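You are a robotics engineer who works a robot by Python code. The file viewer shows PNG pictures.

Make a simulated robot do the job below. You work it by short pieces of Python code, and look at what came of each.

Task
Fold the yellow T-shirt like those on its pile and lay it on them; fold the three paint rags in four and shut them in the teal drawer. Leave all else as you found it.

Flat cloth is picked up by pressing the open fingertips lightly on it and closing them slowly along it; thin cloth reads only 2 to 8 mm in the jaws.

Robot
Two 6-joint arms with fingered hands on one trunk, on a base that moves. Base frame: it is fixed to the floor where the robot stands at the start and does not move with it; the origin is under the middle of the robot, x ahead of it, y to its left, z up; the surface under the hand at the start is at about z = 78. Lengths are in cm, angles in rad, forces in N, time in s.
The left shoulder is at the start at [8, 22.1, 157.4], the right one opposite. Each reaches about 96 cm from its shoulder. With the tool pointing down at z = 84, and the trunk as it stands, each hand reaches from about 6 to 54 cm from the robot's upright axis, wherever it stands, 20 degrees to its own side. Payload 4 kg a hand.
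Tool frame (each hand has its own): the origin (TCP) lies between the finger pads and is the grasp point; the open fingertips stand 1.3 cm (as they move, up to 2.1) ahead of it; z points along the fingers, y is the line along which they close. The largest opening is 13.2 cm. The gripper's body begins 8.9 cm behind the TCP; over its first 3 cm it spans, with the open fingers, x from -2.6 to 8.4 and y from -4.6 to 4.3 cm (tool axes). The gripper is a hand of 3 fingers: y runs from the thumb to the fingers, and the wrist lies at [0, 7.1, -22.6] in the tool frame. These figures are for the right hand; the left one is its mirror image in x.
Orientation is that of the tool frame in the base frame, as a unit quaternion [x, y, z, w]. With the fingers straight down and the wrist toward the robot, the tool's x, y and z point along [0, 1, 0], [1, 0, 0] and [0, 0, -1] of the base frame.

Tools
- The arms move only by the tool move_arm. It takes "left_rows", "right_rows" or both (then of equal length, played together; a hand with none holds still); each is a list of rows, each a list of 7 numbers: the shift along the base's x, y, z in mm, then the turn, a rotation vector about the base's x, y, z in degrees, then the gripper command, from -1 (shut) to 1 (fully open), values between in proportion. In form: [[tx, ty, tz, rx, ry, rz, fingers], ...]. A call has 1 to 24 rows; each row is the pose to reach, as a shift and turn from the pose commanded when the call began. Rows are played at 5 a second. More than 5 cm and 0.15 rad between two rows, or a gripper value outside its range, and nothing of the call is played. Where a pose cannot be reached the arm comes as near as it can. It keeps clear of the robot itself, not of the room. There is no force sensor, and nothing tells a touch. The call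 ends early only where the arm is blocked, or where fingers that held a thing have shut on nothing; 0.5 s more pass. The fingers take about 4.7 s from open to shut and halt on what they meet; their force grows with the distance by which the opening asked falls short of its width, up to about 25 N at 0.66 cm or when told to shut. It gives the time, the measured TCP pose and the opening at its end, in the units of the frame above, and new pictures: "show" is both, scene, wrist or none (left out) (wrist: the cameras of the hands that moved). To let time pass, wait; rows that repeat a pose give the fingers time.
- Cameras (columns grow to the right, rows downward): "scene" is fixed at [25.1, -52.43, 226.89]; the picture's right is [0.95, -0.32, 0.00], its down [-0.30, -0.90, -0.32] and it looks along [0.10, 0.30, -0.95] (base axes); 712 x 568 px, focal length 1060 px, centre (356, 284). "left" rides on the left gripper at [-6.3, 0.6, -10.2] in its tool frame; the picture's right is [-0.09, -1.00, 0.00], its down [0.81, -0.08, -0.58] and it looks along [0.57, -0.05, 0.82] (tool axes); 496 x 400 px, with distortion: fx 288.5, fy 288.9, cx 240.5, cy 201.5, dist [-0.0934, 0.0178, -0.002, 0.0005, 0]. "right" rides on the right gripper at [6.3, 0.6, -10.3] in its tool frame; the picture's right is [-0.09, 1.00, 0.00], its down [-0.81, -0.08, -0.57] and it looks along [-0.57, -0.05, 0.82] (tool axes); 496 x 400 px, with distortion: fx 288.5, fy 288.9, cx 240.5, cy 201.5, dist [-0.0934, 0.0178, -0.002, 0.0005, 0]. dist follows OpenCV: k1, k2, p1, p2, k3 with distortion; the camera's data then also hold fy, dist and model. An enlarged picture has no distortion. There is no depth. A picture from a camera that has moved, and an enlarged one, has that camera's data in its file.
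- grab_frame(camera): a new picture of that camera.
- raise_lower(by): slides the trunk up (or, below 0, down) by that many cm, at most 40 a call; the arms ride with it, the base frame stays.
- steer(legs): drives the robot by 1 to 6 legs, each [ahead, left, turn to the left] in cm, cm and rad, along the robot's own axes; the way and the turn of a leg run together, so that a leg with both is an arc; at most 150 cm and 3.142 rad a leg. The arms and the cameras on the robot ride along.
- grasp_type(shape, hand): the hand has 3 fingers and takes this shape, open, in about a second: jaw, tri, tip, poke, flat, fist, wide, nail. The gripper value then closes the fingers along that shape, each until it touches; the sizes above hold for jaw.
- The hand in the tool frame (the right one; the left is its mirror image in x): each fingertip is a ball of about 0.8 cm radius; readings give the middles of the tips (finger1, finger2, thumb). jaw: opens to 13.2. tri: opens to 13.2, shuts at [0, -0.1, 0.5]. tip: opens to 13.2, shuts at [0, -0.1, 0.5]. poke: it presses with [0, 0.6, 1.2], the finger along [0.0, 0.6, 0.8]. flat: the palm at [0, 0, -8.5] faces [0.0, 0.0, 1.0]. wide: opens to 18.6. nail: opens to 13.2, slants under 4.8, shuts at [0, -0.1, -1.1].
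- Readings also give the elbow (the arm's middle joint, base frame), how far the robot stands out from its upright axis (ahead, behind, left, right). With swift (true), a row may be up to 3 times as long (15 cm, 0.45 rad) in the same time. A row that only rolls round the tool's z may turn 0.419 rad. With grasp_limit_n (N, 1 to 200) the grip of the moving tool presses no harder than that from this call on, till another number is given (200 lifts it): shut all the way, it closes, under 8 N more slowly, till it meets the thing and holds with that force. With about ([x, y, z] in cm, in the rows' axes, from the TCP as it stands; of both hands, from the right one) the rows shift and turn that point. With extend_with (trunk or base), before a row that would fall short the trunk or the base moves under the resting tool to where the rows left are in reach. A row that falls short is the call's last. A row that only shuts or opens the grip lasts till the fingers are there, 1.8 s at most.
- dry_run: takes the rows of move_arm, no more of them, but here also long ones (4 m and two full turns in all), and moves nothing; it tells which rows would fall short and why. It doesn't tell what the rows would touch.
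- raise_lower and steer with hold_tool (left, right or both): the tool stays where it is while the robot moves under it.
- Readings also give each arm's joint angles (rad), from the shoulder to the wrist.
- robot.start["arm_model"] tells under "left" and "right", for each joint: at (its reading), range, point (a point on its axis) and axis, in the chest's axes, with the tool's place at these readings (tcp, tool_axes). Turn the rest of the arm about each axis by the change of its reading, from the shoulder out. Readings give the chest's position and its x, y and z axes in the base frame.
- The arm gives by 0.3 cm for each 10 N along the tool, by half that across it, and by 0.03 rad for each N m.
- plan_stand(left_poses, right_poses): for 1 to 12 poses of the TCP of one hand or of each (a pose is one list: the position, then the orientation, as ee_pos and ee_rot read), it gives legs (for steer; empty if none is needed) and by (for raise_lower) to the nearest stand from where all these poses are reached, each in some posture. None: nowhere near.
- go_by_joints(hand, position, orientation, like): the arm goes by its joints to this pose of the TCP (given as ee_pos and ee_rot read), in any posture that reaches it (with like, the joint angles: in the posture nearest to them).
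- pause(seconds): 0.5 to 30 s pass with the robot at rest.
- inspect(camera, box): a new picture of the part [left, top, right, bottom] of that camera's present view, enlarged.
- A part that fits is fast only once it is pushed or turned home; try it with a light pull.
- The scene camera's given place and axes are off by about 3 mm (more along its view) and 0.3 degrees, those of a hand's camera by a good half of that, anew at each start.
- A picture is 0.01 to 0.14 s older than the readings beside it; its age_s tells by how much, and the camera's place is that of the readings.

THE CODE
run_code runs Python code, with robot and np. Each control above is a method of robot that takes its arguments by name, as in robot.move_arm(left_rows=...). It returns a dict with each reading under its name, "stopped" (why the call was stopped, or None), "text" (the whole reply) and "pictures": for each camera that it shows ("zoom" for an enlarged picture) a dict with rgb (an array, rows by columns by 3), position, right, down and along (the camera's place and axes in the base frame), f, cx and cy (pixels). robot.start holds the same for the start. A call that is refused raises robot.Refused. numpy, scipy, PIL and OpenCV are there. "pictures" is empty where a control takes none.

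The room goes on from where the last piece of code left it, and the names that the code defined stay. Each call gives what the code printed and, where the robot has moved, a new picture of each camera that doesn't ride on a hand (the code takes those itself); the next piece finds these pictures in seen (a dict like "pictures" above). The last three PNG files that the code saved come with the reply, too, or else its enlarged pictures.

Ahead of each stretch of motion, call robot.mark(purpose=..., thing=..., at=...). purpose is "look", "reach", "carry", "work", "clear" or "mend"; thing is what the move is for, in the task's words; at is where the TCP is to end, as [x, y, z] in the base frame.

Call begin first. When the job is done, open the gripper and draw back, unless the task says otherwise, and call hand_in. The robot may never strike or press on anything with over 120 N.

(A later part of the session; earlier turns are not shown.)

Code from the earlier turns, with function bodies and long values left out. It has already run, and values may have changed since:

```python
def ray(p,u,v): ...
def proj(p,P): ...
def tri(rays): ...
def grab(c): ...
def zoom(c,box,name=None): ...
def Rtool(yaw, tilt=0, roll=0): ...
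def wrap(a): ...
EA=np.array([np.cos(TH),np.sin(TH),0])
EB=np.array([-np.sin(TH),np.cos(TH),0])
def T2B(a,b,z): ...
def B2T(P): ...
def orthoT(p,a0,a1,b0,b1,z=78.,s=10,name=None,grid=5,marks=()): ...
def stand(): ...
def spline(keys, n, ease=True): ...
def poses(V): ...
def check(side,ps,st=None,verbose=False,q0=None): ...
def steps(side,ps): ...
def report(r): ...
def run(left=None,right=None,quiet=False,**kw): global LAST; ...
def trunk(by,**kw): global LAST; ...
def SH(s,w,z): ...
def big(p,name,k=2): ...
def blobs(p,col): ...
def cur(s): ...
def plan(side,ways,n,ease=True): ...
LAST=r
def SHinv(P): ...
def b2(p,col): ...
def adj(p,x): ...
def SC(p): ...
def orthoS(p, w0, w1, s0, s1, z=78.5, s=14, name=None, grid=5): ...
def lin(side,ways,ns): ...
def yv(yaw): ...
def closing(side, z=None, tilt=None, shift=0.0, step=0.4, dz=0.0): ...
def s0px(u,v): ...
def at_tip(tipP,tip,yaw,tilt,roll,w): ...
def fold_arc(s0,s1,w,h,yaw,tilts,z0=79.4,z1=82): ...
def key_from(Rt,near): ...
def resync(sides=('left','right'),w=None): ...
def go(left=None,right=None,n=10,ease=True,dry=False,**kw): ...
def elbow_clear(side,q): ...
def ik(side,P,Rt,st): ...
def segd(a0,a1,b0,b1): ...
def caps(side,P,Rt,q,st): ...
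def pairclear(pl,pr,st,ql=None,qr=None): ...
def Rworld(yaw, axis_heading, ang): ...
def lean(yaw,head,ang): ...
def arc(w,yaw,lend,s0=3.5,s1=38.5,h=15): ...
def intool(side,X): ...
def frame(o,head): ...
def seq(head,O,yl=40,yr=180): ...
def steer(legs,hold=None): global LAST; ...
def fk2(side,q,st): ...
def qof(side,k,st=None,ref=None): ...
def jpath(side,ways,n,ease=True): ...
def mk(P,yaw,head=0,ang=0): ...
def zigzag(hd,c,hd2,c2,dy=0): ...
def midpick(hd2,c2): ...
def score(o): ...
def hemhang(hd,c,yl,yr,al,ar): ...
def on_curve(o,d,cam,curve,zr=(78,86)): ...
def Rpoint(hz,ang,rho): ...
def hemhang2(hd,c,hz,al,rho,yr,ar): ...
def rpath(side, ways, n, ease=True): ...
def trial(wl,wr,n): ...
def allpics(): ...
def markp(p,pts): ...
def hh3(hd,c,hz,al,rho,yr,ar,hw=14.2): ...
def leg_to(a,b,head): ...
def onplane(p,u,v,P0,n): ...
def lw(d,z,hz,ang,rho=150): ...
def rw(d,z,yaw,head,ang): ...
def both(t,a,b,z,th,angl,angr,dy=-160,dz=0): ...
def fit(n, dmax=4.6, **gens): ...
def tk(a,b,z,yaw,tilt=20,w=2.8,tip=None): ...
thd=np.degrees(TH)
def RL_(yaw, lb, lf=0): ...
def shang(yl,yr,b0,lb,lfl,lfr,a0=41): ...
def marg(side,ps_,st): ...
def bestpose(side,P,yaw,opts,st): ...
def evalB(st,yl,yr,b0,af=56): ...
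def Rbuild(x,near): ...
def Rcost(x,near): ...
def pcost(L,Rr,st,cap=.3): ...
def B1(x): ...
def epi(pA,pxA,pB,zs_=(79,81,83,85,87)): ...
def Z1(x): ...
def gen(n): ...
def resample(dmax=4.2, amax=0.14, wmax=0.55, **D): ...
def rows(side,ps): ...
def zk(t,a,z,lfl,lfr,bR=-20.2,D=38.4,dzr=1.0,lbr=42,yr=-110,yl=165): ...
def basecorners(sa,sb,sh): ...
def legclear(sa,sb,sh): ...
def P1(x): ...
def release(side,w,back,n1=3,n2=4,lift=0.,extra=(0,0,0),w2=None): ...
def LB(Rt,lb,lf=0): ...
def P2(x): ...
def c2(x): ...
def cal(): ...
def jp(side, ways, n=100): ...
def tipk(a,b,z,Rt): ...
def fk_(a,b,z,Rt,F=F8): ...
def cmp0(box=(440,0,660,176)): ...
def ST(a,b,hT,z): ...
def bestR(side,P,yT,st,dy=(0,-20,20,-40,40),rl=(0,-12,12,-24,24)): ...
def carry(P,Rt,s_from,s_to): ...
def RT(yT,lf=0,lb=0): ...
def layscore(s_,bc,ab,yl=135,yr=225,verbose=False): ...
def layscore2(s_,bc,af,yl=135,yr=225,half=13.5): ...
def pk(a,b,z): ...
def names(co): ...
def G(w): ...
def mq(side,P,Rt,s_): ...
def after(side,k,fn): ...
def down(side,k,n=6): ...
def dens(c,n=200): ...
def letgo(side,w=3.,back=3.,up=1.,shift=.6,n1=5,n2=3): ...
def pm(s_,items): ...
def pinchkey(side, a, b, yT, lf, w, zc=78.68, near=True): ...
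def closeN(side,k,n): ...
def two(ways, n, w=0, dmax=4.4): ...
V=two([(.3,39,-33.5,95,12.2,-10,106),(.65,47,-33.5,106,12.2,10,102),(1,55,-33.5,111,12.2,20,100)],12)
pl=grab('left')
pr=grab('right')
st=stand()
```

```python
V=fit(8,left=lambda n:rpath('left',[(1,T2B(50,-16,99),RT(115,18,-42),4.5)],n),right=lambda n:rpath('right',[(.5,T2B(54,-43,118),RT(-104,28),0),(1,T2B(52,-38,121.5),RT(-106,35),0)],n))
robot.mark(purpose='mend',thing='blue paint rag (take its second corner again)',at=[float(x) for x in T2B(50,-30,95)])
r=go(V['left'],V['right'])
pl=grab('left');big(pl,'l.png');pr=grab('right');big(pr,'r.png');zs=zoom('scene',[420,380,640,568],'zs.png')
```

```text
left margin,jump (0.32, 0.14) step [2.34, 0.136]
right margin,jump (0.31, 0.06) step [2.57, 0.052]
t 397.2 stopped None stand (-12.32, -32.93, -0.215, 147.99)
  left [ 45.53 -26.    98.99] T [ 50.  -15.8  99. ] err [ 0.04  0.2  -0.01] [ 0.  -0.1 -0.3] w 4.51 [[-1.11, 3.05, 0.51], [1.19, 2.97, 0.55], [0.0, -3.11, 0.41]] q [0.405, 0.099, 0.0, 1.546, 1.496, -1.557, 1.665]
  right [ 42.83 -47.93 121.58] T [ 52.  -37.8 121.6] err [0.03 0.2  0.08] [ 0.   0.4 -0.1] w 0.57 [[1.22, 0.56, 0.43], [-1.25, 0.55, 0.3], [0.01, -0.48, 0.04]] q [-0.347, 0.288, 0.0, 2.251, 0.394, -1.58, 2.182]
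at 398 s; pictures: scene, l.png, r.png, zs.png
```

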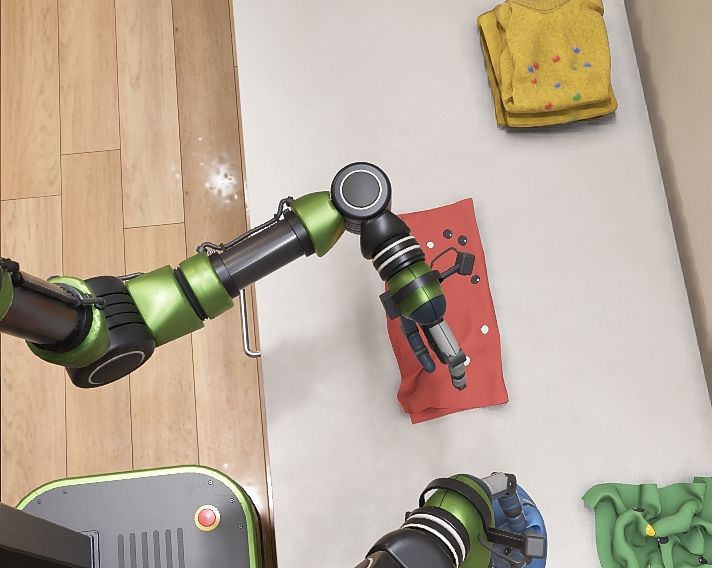

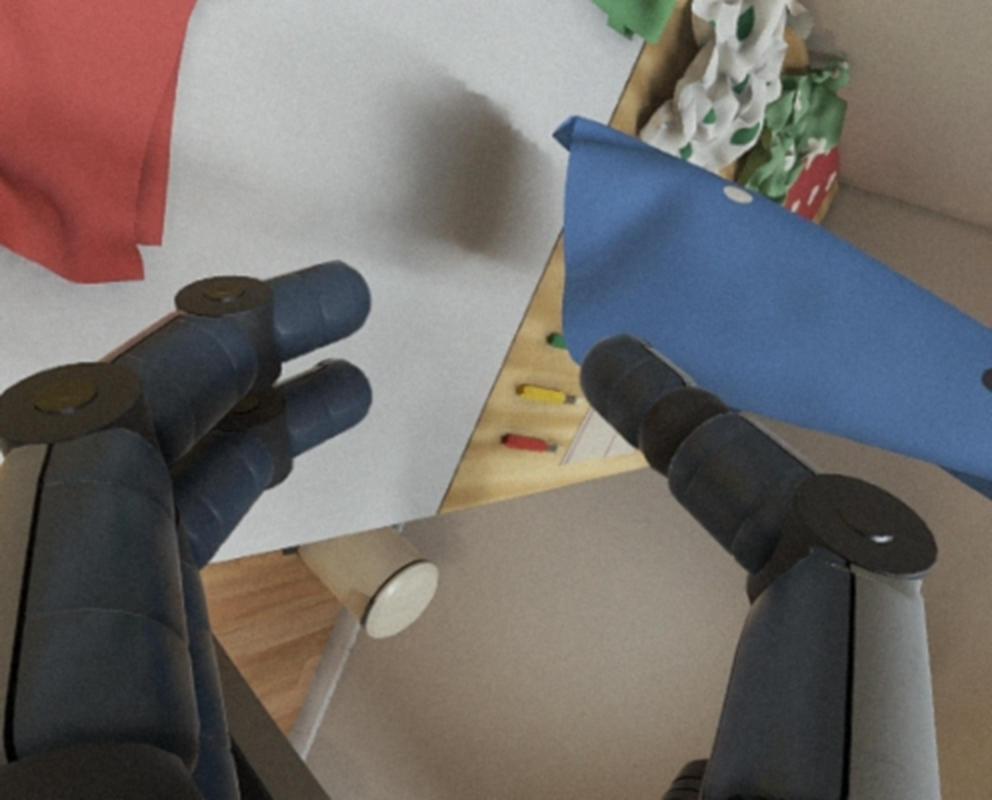

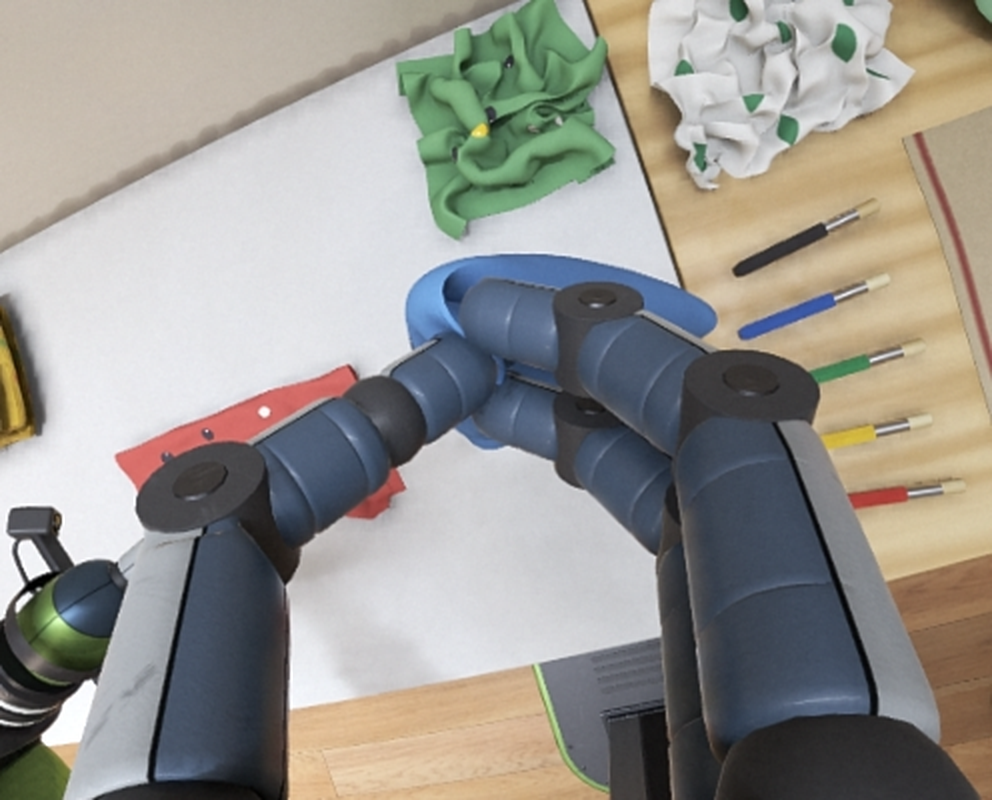

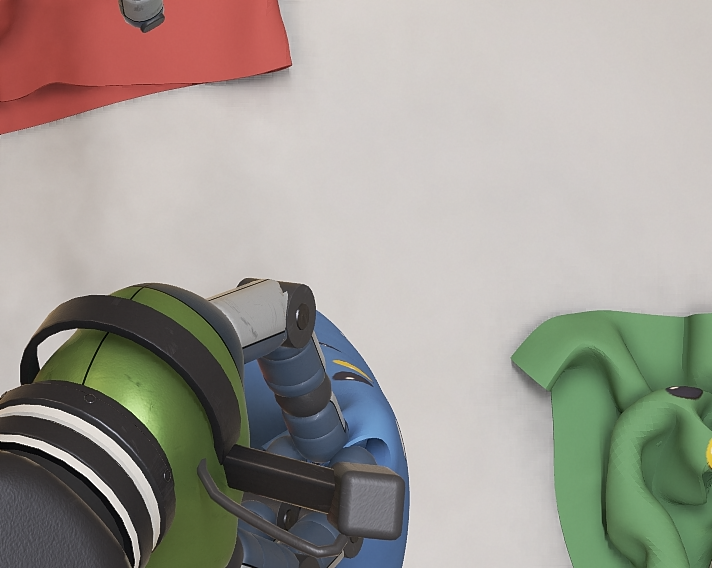

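```python
zl=zoom('left',[260,40,496,260],'zl.png');zr=zoom('right',[190,110,380,250],'zr.png')
for px in[(553,135),(576,116),(563,330),(580,365),(740,415),(940,465),(990,495),(990,330)]:
    o,d=ray(pl,px[0]/2,px[1]/2);print(px,[B2T(o+d*(b-o@EB)/(d@EB)).round(1) for b in(-35,-39,-43)])
```

```text
(553, 135) [array([ 58.9, -35. ,  84.1]), array([ 59.8, -39. ,  81.1]), array([ 60.6, -43. ,  78.2])]
(576, 116) [array([ 60.2, -35. ,  85.1]), array([ 61.3, -39. ,  82.2]), array([ 62.3, -43. ,  79.4])]
(563, 330) [array([ 49.1, -35. ,  90. ]), array([ 48.6, -39. ,  87.8]), array([ 48.1, -43. ,  85.7])]
(580, 365) [array([ 47.8, -35. ,  91.9]), array([ 47.2, -39. ,  90. ]), array([ 46.5, -43. ,  88.1])]
(740, 415) [array([ 49.5, -35. , 100.6]), array([ 49. , -39. ,  99.9]), array([ 48.6, -43. ,  99.2])]
(940, 465) [array([ 51.5, -35. , 108.5]), array([ 51.3, -39. , 108.9]), array([ 51.1, -43. , 109.3])]
(990, 495) [array([ 51.3, -35. , 110.6]), array([ 51.1, -39. , 111.2]), array([ 50.9, -43. , 111.9])]
(990, 330) [array([ 57. , -35. , 107.5]), array([ 57.6, -39. , 107.7]), array([ 58.2, -43. , 108. ])]
at 402 s; pictures: zl.png, zr.png
```

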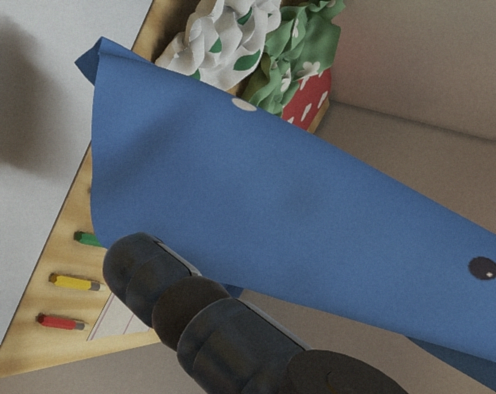

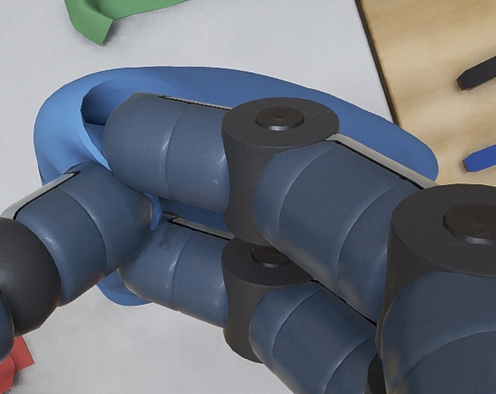

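```python
st=stand()
for P_ in[(56,-40,123),(58,-45,123)]:
    for y in(-135,-150,-165,-180):print(P_,y,[(lf,lb,mq('right',T2B(*P_),RT(y,lf,lb),st)[0]) for lf in(5,20,35) for lb in(-15,0,15)])
```

```text
(56, -40, 123) -135 [(5, -15, 0.12), (5, 0, 0.2), (5, 15, 0.14), (20, -15, 0.32), (20, 0, 0.32), (20, 15, 0.26), (35, -15, 0.41), (35, 0, 0.35), (35, 15, 0.35)]
(56, -40, 123) -150 [(5, -15, 0.16), (5, 0, 0.03), (5, 15, -0.08), (20, -15, 0.21), (20, 0, 0.1), (20, 15, 0.01), (35, -15, 0.23), (35, 0, 0.15), (35, 15, 0.11)]
(56, -40, 123) -165 [(5, -15, -0.03), (5, 0, -0.12), (5, 15, 0.01), (20, -15, -0.02), (20, 0, -0.13), (20, 15, -0.04), (35, -15, -0.06), (35, 0, -0.14), (35, 15, -0.07)]
(56, -40, 123) -180 [(5, -15, -0.06), (5, 0, 0.07), (5, 15, 0.21), (20, -15, -0.02), (20, 0, 0.09), (20, 15, 0.21), (35, -15, 0.07), (35, 0, 0.15), (35, 15, 0.24)]
(58, -45, 123) -135 [(5, -15, 0.13), (5, 0, 0.2), (5, 15, 0.21), (20, -15, 0.32), (20, 0, 0.39), (20, 15, 0.33), (35, -15, 0.41), (35, 0, 0.38), (35, 15, 0.39)]
(58, -45, 123) -150 [(5, -15, 0.2), (5, 0, 0.1), (5, 15, -0.0), (20, -15, 0.28), (20, 0, 0.17), (20, 15, 0.09), (35, -15, 0.31), (35, 0, 0.24), (35, 15, 0.2)]
(58, -45, 123) -165 [(5, -15, 0.04), (5, 0, -0.09), (5, 15, -0.06), (20, -15, 0.05), (20, 0, -0.06), (20, 15, -0.11), (35, -15, 0.03), (35, 0, -0.05), (35, 15, -0.11)]
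(58, -45, 123) -180 [(5, -15, -0.12), (5, 0, 0.01), (5, 15, 0.14), (20, -15, -0.09), (20, 0, 0.02), (20, 15, 0.13), (35, -15, -0.01), (35, 0, 0.07), (35, 15, 0.15)]
at 402 s; pictures: none, as the robot has not moved
```

```python
for a in(40,46,52):print(a,[(y,lf,lb,mq('left',T2B(a,-36,96),RT(y,lf,lb),st)[0]) for y in(90,) for lf in(50,65) for lb in(-20,0,15)])
V=fit(8,left=lambda n:rpath('left',[(.5,T2B(44,-22,98),RT(105,38,-25),4.5),(1,T2B(45,-33,97),RT(95,58,-10),4.5)],n),right=lambda n:rpath('right',[(1,T2B(60,-38,124),RT(-150,35,-15),0)],n))
print(len(V['left']),pairclear(poses(V['left']),poses(V['right']),st))
go(V['left'],V['right'],dry=True);
```

```text
40 [(90, 50, -20, 0.43), (90, 50, 0, 0.53), (90, 50, 15, 0.53), (90, 65, -20, 0.49), (90, 65, 0, 0.6), (90, 65, 15, 0.55)]
46 [(90, 50, -20, 0.4), (90, 50, 0, 0.46), (90, 50, 15, 0.49), (90, 65, -20, 0.41), (90, 65, 0, 0.48), (90, 65, 15, 0.5)]
52 [(90, 50, -20, 0.51), (90, 50, 0, 0.53), (90, 50, 15, 0.57), (90, 65, -20, 0.46), (90, 65, 0, 0.48), (90, 65, 15, 0.51)]
10 ((12.9, 9, 'body', 'up'), 0.2, 0.22)
left margin,jump (0.2, 0.21) step [3.07, 0.134]
right margin,jump (0.22, 0.09) step [1.05, 0.091]
ok
at 402 s; pictures: scene
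```

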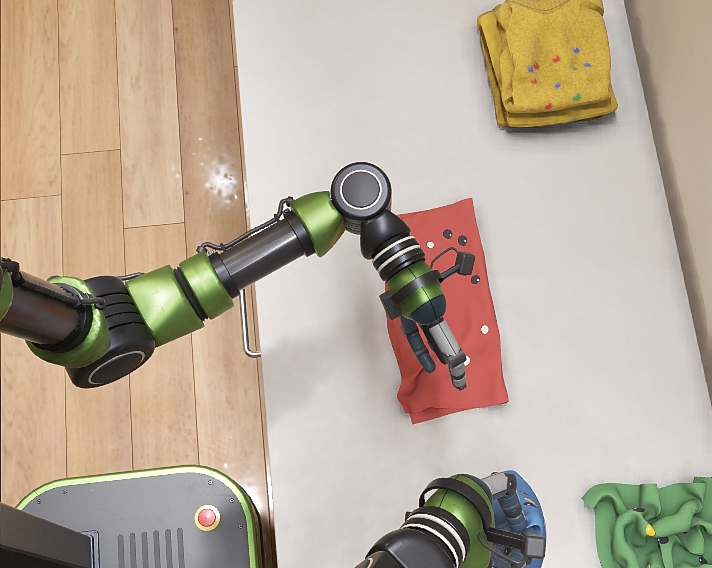

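```python
V=fit(8,left=lambda n:rpath('left',[(.5,T2B(43,-22,98),RT(105,45,-25),4.5),(1,T2B(44,-35,96),RT(92,72,-5),4.5)],n),right=lambda n:rpath('right',[(1,T2B(60,-38,124),RT(-150,35,-15),0)],n))
r=go(V['left'],V['right'])
pl=grab('left');big(pl,'l.png');pr=grab('right');big(pr,'r.png');zs=zoom('scene',[420,380,640,568],'zs.png')
```

```text
left margin,jump (0.13, 0.24) step [3.1, 0.138]
right margin,jump (0.22, 0.07) step [0.84, 0.073]
t 405.3 stopped None stand (-12.32, -32.93, -0.215, 147.99)
  left [ 35.55 -43.42  95.94] T [ 43.9 -34.9  95.9] err [-0.06  0.09 -0.06] [ 0.1  0.1 -0.1] w 4.51 [[-1.11, 3.05, 0.51], [1.19, 2.97, 0.55], [0.0, -3.11, 0.41]] q [-0.595, -0.346, 0.0, 1.758, 1.478, -0.178, 0.34]
  right [ 50.68 -49.68 124.11] T [ 60.  -37.8 124.1] err [0.07 0.14 0.11] [ 0.3 -0.   0.1] w 0.55 [[1.22, 0.56, 0.43], [-1.16, 0.37, 0.3], [0.01, -0.48, 0.04]] q [-0.49, 0.436, 0.0, 2.007, -0.295, -1.271, 2.789]
at 406 s; pictures: scene, l.png, r.png, zs.png
```

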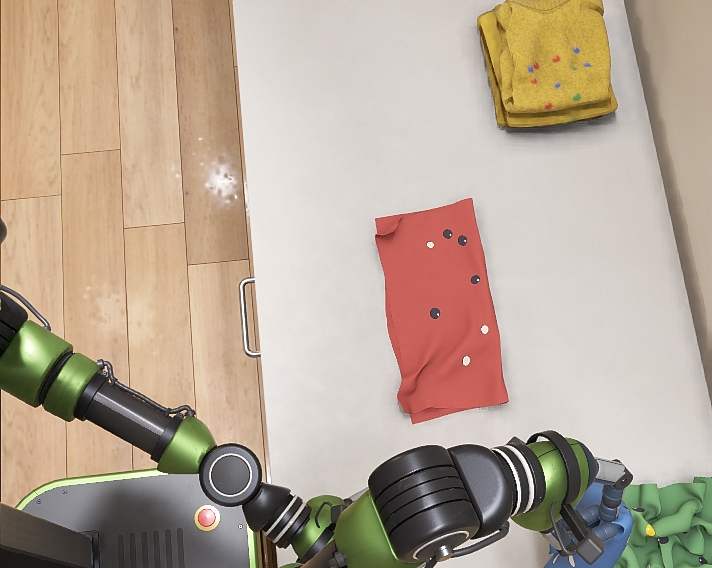

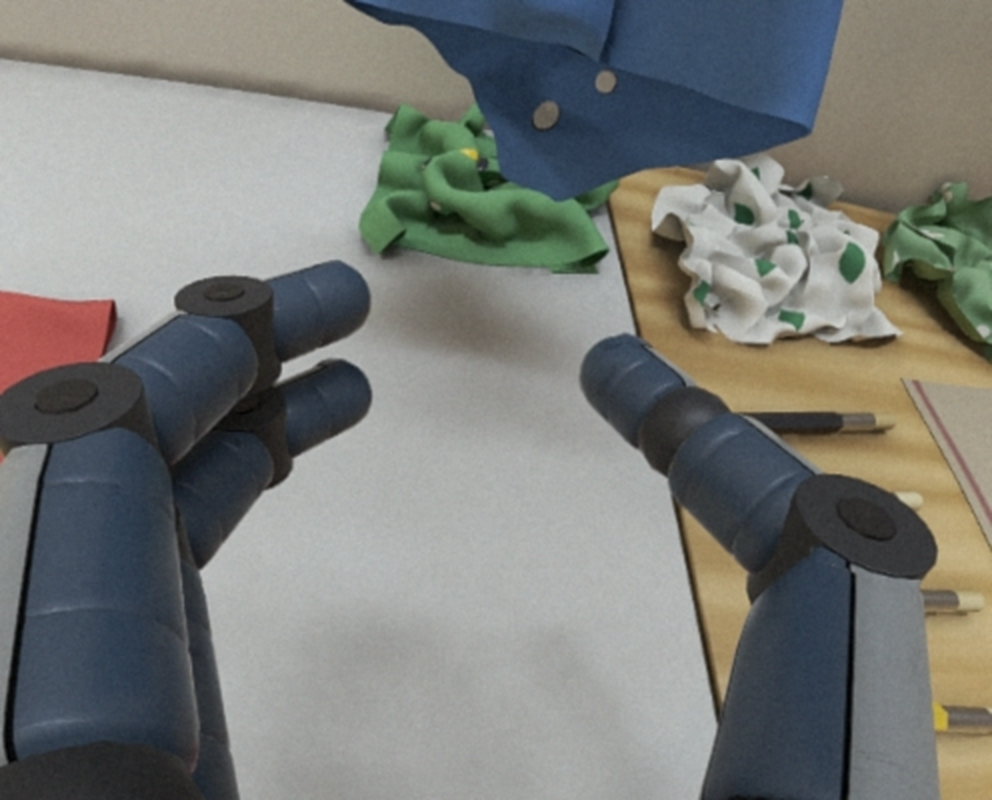

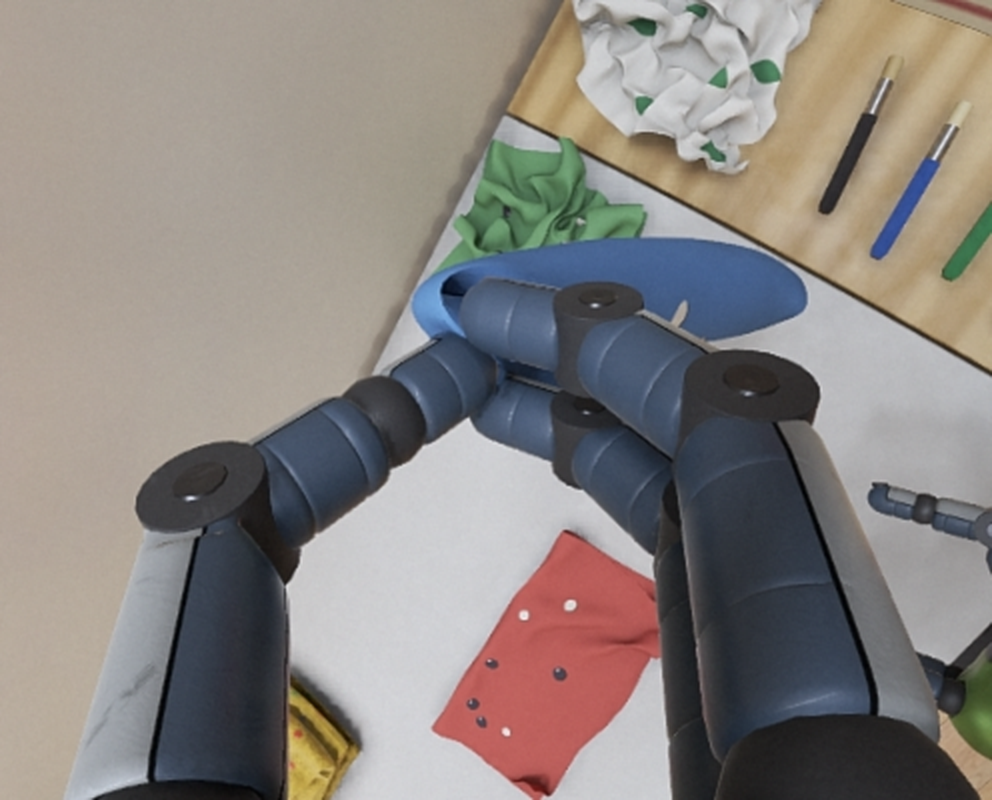

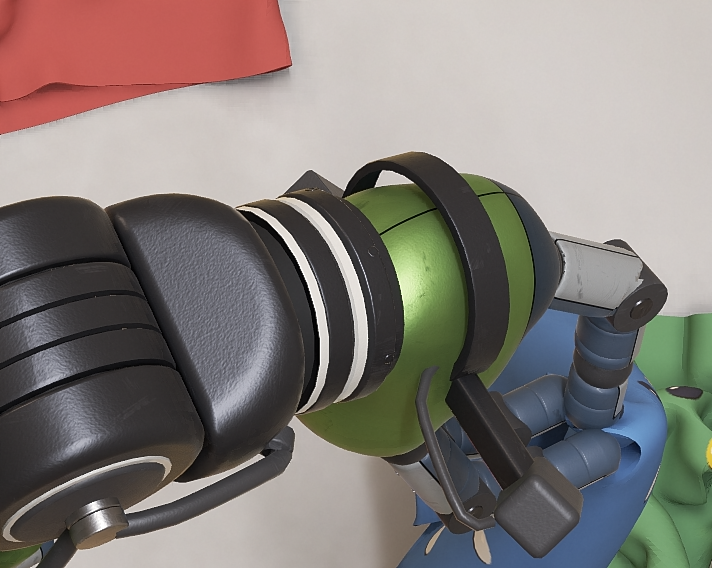

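```python
zl=zoom('left',[200,0,400,110],'zl.png');zs=zoom('scene',[530,505,600,568],'zs.png');zr=zoom('right',[290,110,420,190],'zr.png')
```

```text
at 407 s; pictures: zl.png, zs.png, zr.png
```

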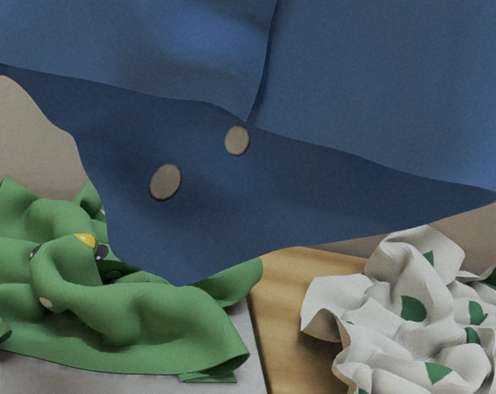

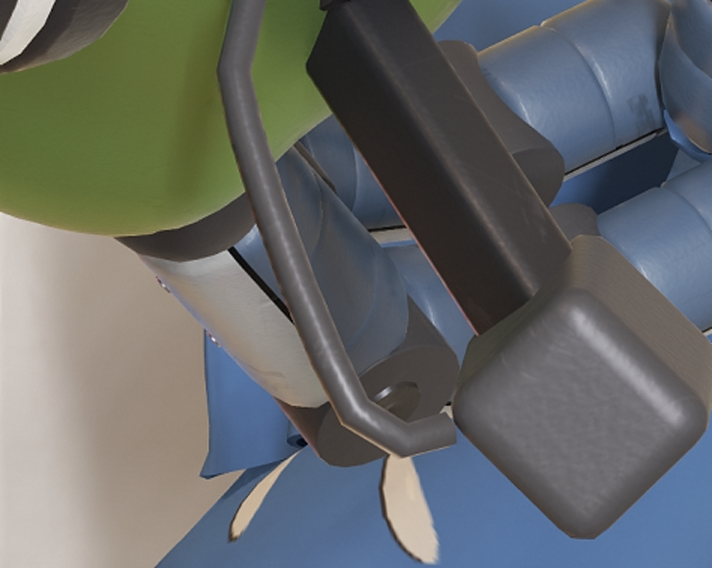

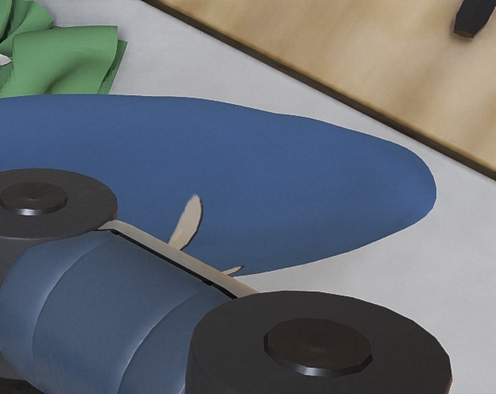

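```python
S_=SC(zs)
X,e=tri([ray(S_,202,477),ray(zl,248,122)]);print('corner',B2T(X).round(1),e);CN=X
for px in[(205,335),(208,420),(240,470),(290,455)]:print(px);epi(S_,px,zl,(94,96,98,100,104))
print('other flap');
for px in[(156,566),(235,480),(290,452)]:print(px);epi(S_,px,zl,(92,94,96,98))
X,e=tri([ray(zr,437,195),ray(pl,808/2,133/2)]);print('right bulge',B2T(X).round(1),e)
```

```text
corner [ 59.1 -39.6  96.9] [0.03480189349403763, 0.034801893494047415]
(205, 335)
   z 94 [ 60.  -37.6  94. ] [160. 186.]
   z 96 [ 59.7 -37.7  96. ] [180. 131.]
   z 98 [ 59.3 -37.8  98. ] [204.  66.]
   z 100 [ 58.9 -37.9 100. ] [233. -11.]
   z 104 [ 58.2 -38.2 104. ] [ 311. -221.]
(208, 420)
   z 94 [ 59.9 -38.7  94. ] [191. 194.]
   z 96 [ 59.5 -38.8  96. ] [213. 140.]
   z 98 [ 59.1 -38.9  98. ] [239.  76.]
   z 100 [ 58.8 -39.  100. ] [271.  -0.]
   z 104 [ 58.  -39.2 104. ] [ 356. -207.]
(240, 470)
   z 94 [ 60.2 -39.4  94. ] [209. 193.]
   z 96 [ 59.8 -39.5  96. ] [232. 139.]
   z 98 [ 59.5 -39.6  98. ] [259.  76.]
   z 100 [ 59.1 -39.7 100. ] [291.   2.]
   z 104 [ 58.3 -39.9 104. ] [ 379. -201.]
(290, 455)
   z 94 [ 60.9 -39.3  94. ] [203. 182.]
   z 96 [ 60.5 -39.4  96. ] [226. 129.]
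   z 98 [ 60.1 -39.5  98. ] [252.  67.]
   z 100 [ 59.8 -39.6 100. ] [283.  -7.]
   z 104 [ 59.  -39.8 104. ] [ 367. -207.]
other flap
(156, 566)
   z 92 [ 59.2 -40.4  92. ] [221. 264.]
   z 94 [ 58.9 -40.5  94. ] [243. 218.]
   z 96 [ 58.5 -40.6  96. ] [269. 164.]
   z 98 [ 58.2 -40.7  98. ] [300. 102.]
(235, 480)
   z 92 [ 60.5 -39.4  92. ] [192. 241.]
   z 94 [ 60.1 -39.5  94. ] [212. 195.]
   z 96 [ 59.7 -39.6  96. ] [236. 141.]
   z 98 [ 59.4 -39.7  98. ] [263.  78.]
(290, 452)
   z 92 [ 61.3 -39.1  92. ] [183. 228.]
   z 94 [ 60.9 -39.2  94. ] [202. 182.]
   z 96 [ 60.5 -39.3  96. ] [225. 129.]
   z 98 [ 60.1 -39.4  98. ] [251.  67.]
right bulge [ 54.3 -45.6  97.8] [0.16414344875128242, 0.16414344875125958]
at 407 s; pictures: none, as the robot has not moved
```

```python
st=stand();print(LAST['left_joint angles'])
for yT in(-25,-10,0,10):
    for th in(25,35,45):
        Rt=Rtool(yT+thd,90+th,0);o=ik('left',T2B(58.5,-37.7,95),Rt,st);print(yT,th,[(x[0].round(2).tolist(),round(float(x[1]),2)) for x in o])
```

```text
[-0.595, -0.346, 0.0, 1.758, 1.478, -0.178, 0.34]
-25 25 [([-0.41, 0.14, 0.0, 0.95, 3.05, -0.23, -3.06], -0.19), ([-0.41, 0.14, 0.0, 0.95, -0.09, 0.23, 0.08], 0.63)]
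-25 35 [([-0.41, 0.31, 0.0, 0.54, 3.11, -0.64, -3.12], -0.24), ([-0.41, 0.31, 0.0, 0.54, -0.04, 0.64, 0.03], 0.22)]
-25 45 []
-10 25 [([-0.57, 0.18, 0.0, 0.89, -2.07, -0.44, 2.22], 0.58), ([-0.57, 0.18, 0.0, 0.89, 1.07, 0.44, -0.92], 0.58)]
-10 35 [([-0.56, 0.38, 0.0, 0.41, -2.57, -0.77, 2.74], 0.1), ([-0.56, 0.38, 0.0, 0.41, 0.57, 0.77, -0.4], 0.1)]
-10 45 []
0 25 [([-0.66, 0.25, 0.0, 0.79, -1.85, -0.67, 2.11], 0.48), ([-0.66, 0.25, 0.0, 0.79, 1.3, 0.67, -1.03], 0.48)]
0 35 []
0 45 []
10 25 [([-0.73, 0.38, 0.0, 0.58, -1.74, -0.88, 2.15], 0.27), ([-0.73, 0.38, 0.0, 0.58, 1.4, 0.88, -0.99], 0.27)]
10 35 []
10 45 []
at 407 s; pictures: none, as the robot has not moved
```

```python
sh=np.array([-6,-1.5,2.])
kr=np.array(cur('right'));kr[:3]+=T2B(*sh)
print(mq('right',kr[:3],Rtool(*kr[3:6]),st))
c0=B2T(CN)+sh;print(c0)
Ru=Rtool(-6+thd,122,0)
mid=T2B(c0[0]-.6,c0[1]+2.1,c0[2]-3.2)
Pp=mid-Ru@[0,0,.5];ku=[*Pp,*key_from(Ru,[-18,122,0]),4]
o=ik('left',Pp,Ru,st);print([(x[0].round(2).tolist(),round(float(x[1]),2)) for x in o])
fl=int(np.argmin([np.abs(x[0]-np.array(LAST['left_joint angles'])).sum() for x in o]))
D=jp('left',[(1,ku,fl)],60)
print(np.array([[*B2T(v[:3]),*B2T(Rtool(*v[3:6])[:,2])] for v in D[::8]]).round(2))
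DR=np.array([np.array(cur('right'))+(kr-np.array(cur('right')))*(.5-.5*np.cos(np.pi*(i+1)/60)) for i in range(60)])
V=resample(left=D,right=DR);print(len(V['left']))
go(V['left'],V['right'],dry=True);
```

```text
(0.24, [-0.5, 0.4, 0.0, 2.2, -0.3, -1.4, 2.8])
[ 53.14224571 -41.08019615  98.85005687]
[([-0.73, 0.13, 0.0, 0.86, -2.08, -0.73, 2.31], 0.55), ([-0.73, 0.13, 0.0, 0.86, 1.07, 0.73, -0.83], 0.55)]
[array([-0.6 , -0.35,  0.  ,  1.76,  1.46, -0.16,  0.37,  4.5 ]), array([-0.73,  0.13,  0.  ,  0.86,  1.07,  0.73, -0.83,  4.  ])]
[[ 4.431e+01 -3.485e+01  9.580e+01  9.500e-01 -5.000e-02 -2.900e-01]
 [ 4.656e+01 -3.389e+01  9.454e+01  9.800e-01  5.000e-02 -1.800e-01]
 [ 4.837e+01 -3.334e+01  9.386e+01  9.900e-01  1.200e-01 -6.000e-02]
 [ 4.977e+01 -3.329e+01  9.367e+01  9.800e-01  1.600e-01  8.000e-02]
 [ 5.081e+01 -3.378e+01  9.382e+01  9.700e-01  1.500e-01  2.100e-01]
 [ 5.152e+01 -3.479e+01  9.421e+01  9.400e-01  1.100e-01  3.300e-01]
 [ 5.195e+01 -3.628e+01  9.470e+01  9.000e-01  4.000e-02  4.300e-01]
 [ 5.212e+01 -3.816e+01  9.521e+01  8.600e-01 -5.000e-02  5.100e-01]]
15
left margin,jump (0.48, 0.1) step [1.53, 0.131]
right margin,jump (0.22, 0.02) step [0.72, 0.0]
ok
at 407 s; pictures: scene
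```

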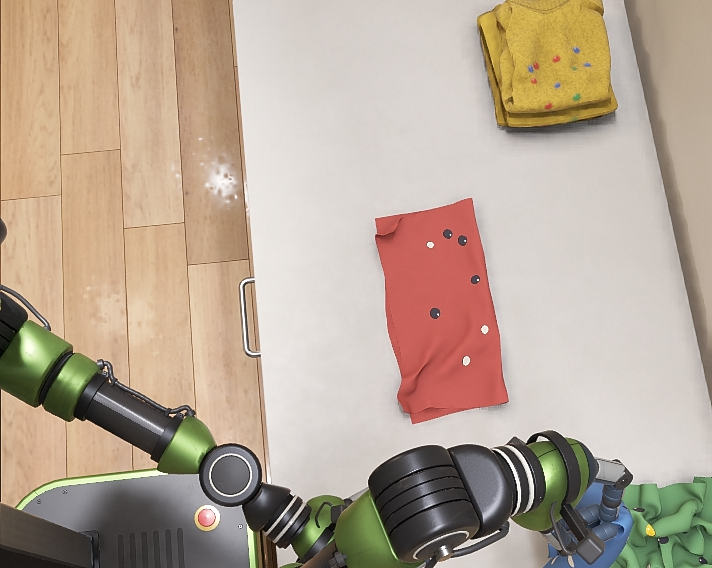

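```python
r=go(V['left'],V['right'])
pl=grab('left');big(pl,'l.png');pr=grab('right');big(pr,'r.png');zs=zoom('scene',[460,470,600,568],'zs.png')
```

```text
left margin,jump (0.48, 0.1) step [1.53, 0.131]
right margin,jump (0.22, 0.02) step [0.72, 0.0]
t 411.0 stopped None stand (-12.31, -32.93, -0.215, 147.99)
  left [ 42.73 -48.97  95.4 ] T [ 52.1 -38.8  95.4] err [0.01 0.1  0.01] [-0.1  0.3  0.2] w 4.18 [[-1.2, 2.76, 0.49], [1.21, 2.72, 0.49], [-0.08, -2.9, 0.32]] q [-0.728, 0.131, 0.0, 0.869, 1.079, 0.723, -0.845]
  right [ 44.48 -49.88 126.14] T [ 54.  -39.4 126.1] err [0.05 0.14 0.14] [ 0.3 -0.   0.1] w 0.55 [[1.22, 0.56, 0.43], [-1.16, 0.37, 0.3], [0.01, -0.48, 0.04]] q [-0.531, 0.365, 0.0, 2.222, -0.323, -1.415, 2.766]
at 411 s; pictures: scene, l.png, r.png, zs.png
```

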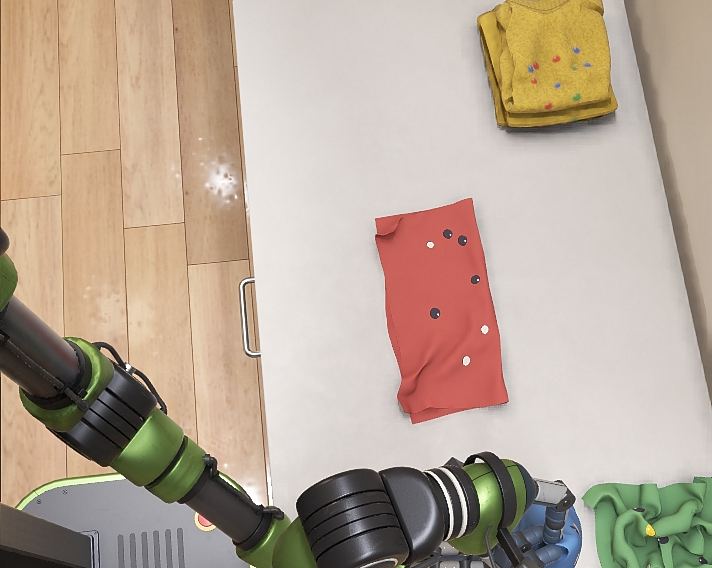

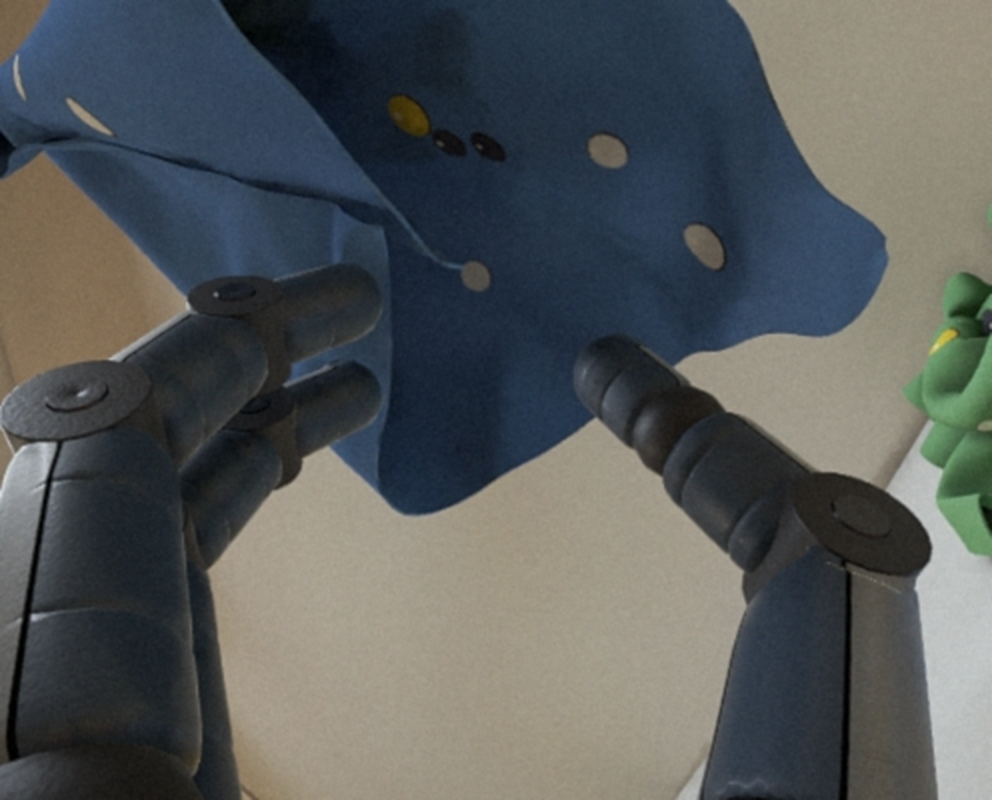

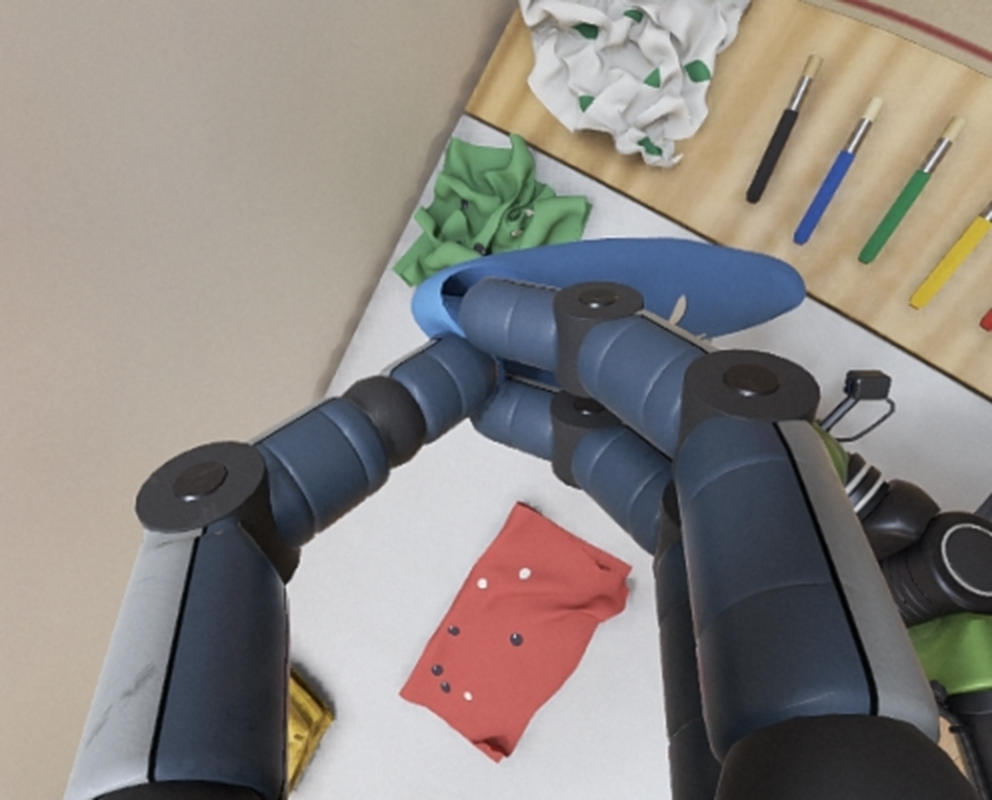

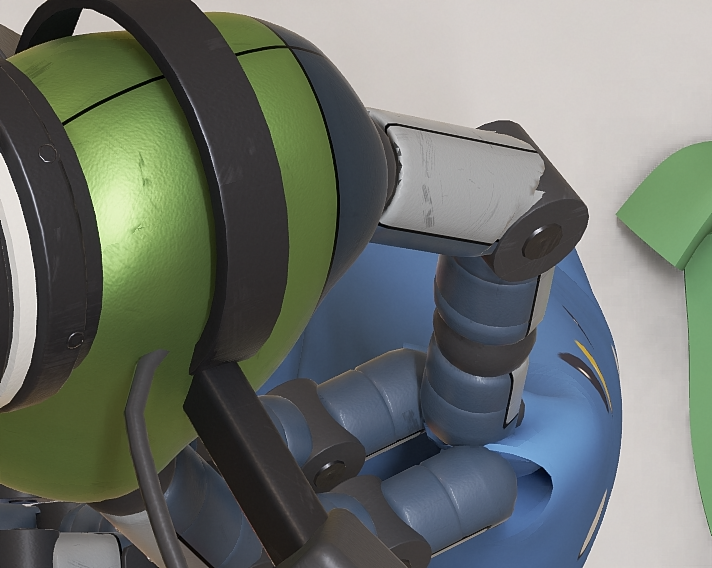

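```python
zl_old=dict(zl);zl_old['position']=np.array(zl['position'])+T2B(-6,-1.55,2.03)
zl=zoom('left',[130,70,290,270],'zl.png')
X,e=tri([ray(zl_old,248,122),ray(pl,384/2,226/2)]);print('corner',B2T(X).round(2),e)
print('expected px',proj(pl,T2B(*c0)[None])*2)
for px in[(200,101),(140,90),(60,75),(5,65)]:
    o,d=ray(zl_old,*px);print(px,[(B2T(o+d*(a-o@EA)/(d@EA)).round(1).tolist(),(proj(pl,(o+d*(a-o@EA)/(d@EA))[None])[0]*2).round().tolist()) for a in(52,53,54)])
o,d=ray(pl,465/2,268/2);print('other corner ray',[B2T(o+d*(z-o[2])/d[2]).round(1) for z in(96,97,98,99,100)])
print('other flap edge')
for px in[(300,143),(400,170)]:
    o,d=ray(zl_old,*px);print(px,[(B2T(o+d*(a-o@EA)/(d@EA)).round(1).tolist(),(proj(pl,(o+d*(a-o@EA)/(d@EA))[None])[0]*2).round().tolist()) for a in(50,51.5,53)])
```

```text
corner [ 52.86 -40.95  98.91] [0.1547513792530953, 0.1547513792531079]
expected px [[391.74542543 212.49429784]]
(200, 101) [([52.0, -39.3, 99.6], [331.0, 290.0]), ([53.0, -39.5, 99.2], [371.0, 277.0]), ([54.0, -39.7, 98.9], [408.0, 265.0])]
(140, 90) [([52.0, -37.5, 99.5], [331.0, 360.0]), ([53.0, -37.6, 99.2], [368.0, 348.0]), ([54.0, -37.7, 98.8], [403.0, 337.0])]
(60, 75) [([52.0, -35.1, 99.5], [330.0, 438.0]), ([53.0, -35.2, 99.1], [365.0, 428.0]), ([54.0, -35.2, 98.8], [398.0, 418.0])]
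(5, 65) [([52.0, -33.6, 99.4], [331.0, 484.0]), ([53.0, -33.5, 99.1], [364.0, 474.0]), ([54.0, -33.5, 98.7], [395.0, 465.0])]
other corner ray [array([ 51.9, -40.8,  96. ]), array([ 53.6, -40.2,  97. ]), array([ 55.3, -39.6,  98. ]), array([ 57., -39.,  99.]), array([ 58.8, -38.4, 100. ])]
other flap edge
(300, 143) [([50.0, -41.9, 99.7], [252.0, 177.0]), ([51.5, -42.4, 99.2], [331.0, 149.0]), ([53.0, -43.0, 98.6], [403.0, 124.0])]
(400, 170) [([50.0, -45.0, 99.6], [256.0, -17.0]), ([51.5, -45.8, 99.0], [347.0, -52.0]), ([53.0, -46.6, 98.5], [429.0, -81.0])]
at 411 s; pictures: zl.png
```

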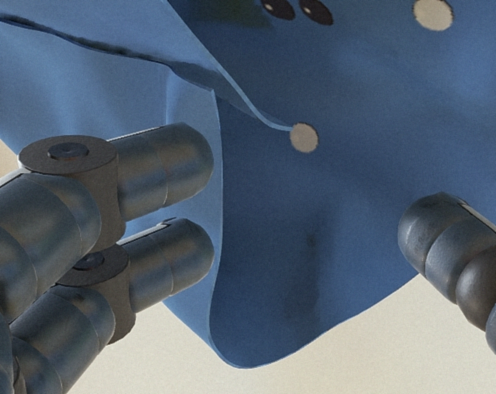

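```python
k=np.array(cur('left'));f=lambda a,b,z:[*(T2B(a,b,z)-Ru@[0,0,.5]),*k[3:6],4]
V=plan('left',[(.4,f(53.5,-38.7,97.6)),(1,f(53.6,-38.7,101.4))],6)
V=np.vstack([V,closeN('left',V[-1],8)])
r=go(V)
pl=grab('left');big(pl,'l.png')
```

```text
left margin,jump (0.57, 0.08) step [1.36, 0.0]
t 415.5 stopped None stand (-12.31, -32.93, -0.215, 147.99)
  left [ 43.87 -48.87 101.11] T [ 53.2 -38.5 101.1] err [ 0.06  0.15 -0.03] [-0.1  0.3  0.2] w 0.73 [[-1.19, 0.58, 0.27], [1.22, 0.56, 0.13], [0.01, -0.44, 0.09]] q [-0.702, 0.037, 0.0, 1.183, 1.316, 0.618, -1.161]
  right [ 44.48 -49.87 126.13] T [ 54.  -39.3 126.1] err [0.05 0.15 0.13] [ 0.3 -0.   0.1] w 0.55 [[1.22, 0.56, 0.43], [-1.16, 0.37, 0.3], [0.01, -0.48, 0.04]] q [-0.531, 0.365, 0.0, 2.222, -0.323, -1.415, 2.766]
at 416 s; pictures: scene, l.png
```

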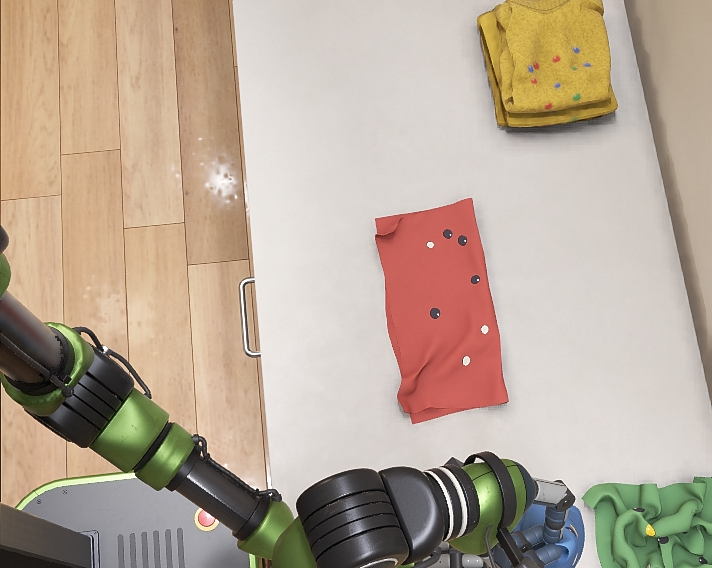

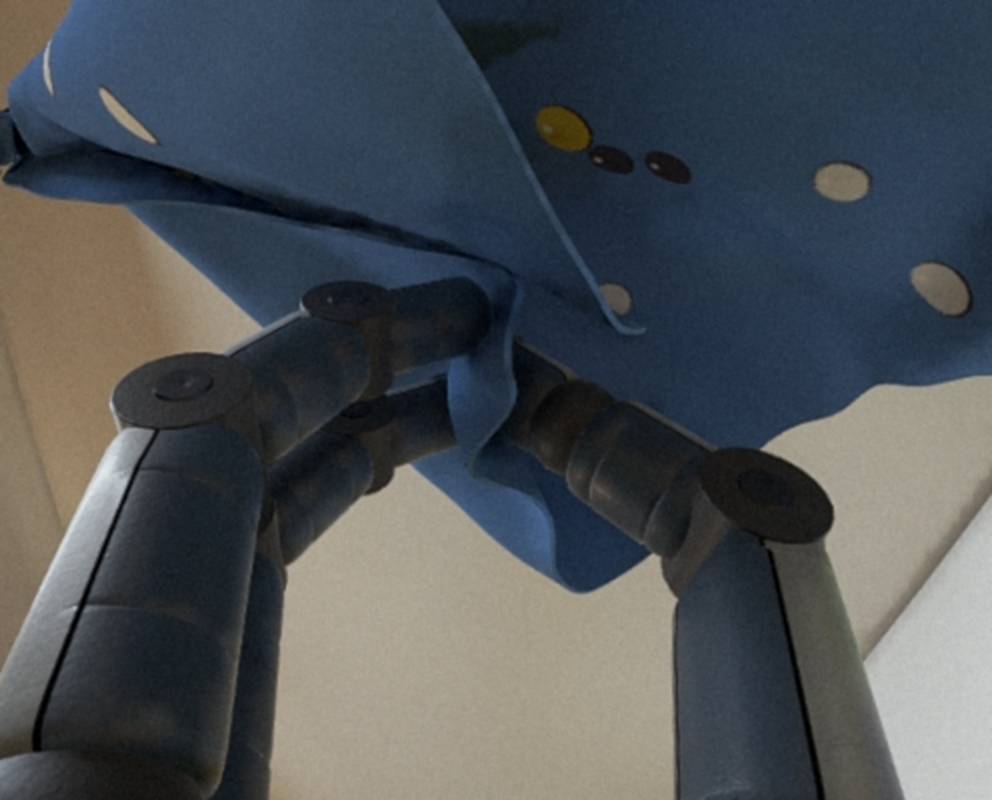

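```python
st=stand()
RLe=RT(100,30);Pe=T2B(55,-21.2,112);ke=[*Pe,*key_from(RLe,[88,0,-30]),0]
o=ik('left',Pe,RLe,st);print([(x[0].round(2).tolist(),round(float(x[1]),2)) for x in o])
fl=[i for i,x in enumerate(o) if x[0][5]<0][0]
N=90;D=jp('left',[(1,ke,fl)],N)
P0=np.array(cur('left')[:3]);s=(np.arange(N)+1)/N
print(np.array([B2T(v[:3]) for v in D[::10]]).round(1))
v0=np.array(cur('right')[:3])-P0;v1=T2B(55,-45.9,112)-Pe;print(np.linalg.norm(v0),np.linalg.norm(v1))
DRr=rpath('right',[(1,T2B(55,-45.9,112),RT(-100,20),0)],N,False)
for i in range(N):
    v=v0/np.linalg.norm(v0)*(1-s[i])+v1/np.linalg.norm(v1)*s[i];v/=np.linalg.norm(v)
    DRr[i,:3]=D[i,:3]+v*((np.linalg.norm(v0)*(1-s[i])+np.linalg.norm(v1)*s[i])-1.8*np.sin(np.pi*s[i]))
print(np.array([B2T(v[:3]) for v in DRr[::10]]).round(1))
V=resample(left=D,right=DRr);print(len(V['left']),pairclear(poses(V['left']),poses(V['right']),st))
go(V['left'],V['right'],dry=True);
```

```text
[([-0.04, 0.2, 0.0, 2.07, 0.66, -1.58, 1.84], 0.43), ([-0.04, 0.2, 0.0, 2.07, -2.48, 1.58, -1.3], 0.38)]
[array([-0.71,  0.04,  0.  ,  1.18,  1.3 ,  0.62, -1.15,  0.  ]), array([-0.04,  0.2 ,  0.  ,  2.07,  0.66, -1.58,  1.84,  0.  ])]
[[ 53.5 -38.7 101.6]
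 [ 56.8 -38.6 105.6]
 [ 59.8 -38.4 108.9]
 [ 62.4 -38.2 111.4]
 [ 64.1 -37.6 113. ]
 [ 64.8 -36.5 113.7]
 [ 64.3 -34.2 113.6]
 [ 62.5 -30.7 112.9]
 [ 59.2 -26.  112.2]]
24.892856224056175 24.700000000000006
[[ 54.3 -39.8 126.4]
 [ 57.6 -42.8 129.5]
 [ 60.6 -46.  131.3]
 [ 63.  -49.5 131.7]
 [ 64.7 -52.8 130.4]
 [ 65.2 -54.9 127.4]
 [ 64.6 -55.3 123.4]
 [ 62.7 -53.6 119. ]
 [ 59.3 -50.1 114.9]]
21 ((11.6, 3, 'wr', 'up'), 0.3, 0.27)
left margin,jump (0.43, 0.17) step [2.93, 0.136]
right margin,jump (0.27, 0.08) step [3.02, 0.053]
ok
at 416 s; pictures: scene
```

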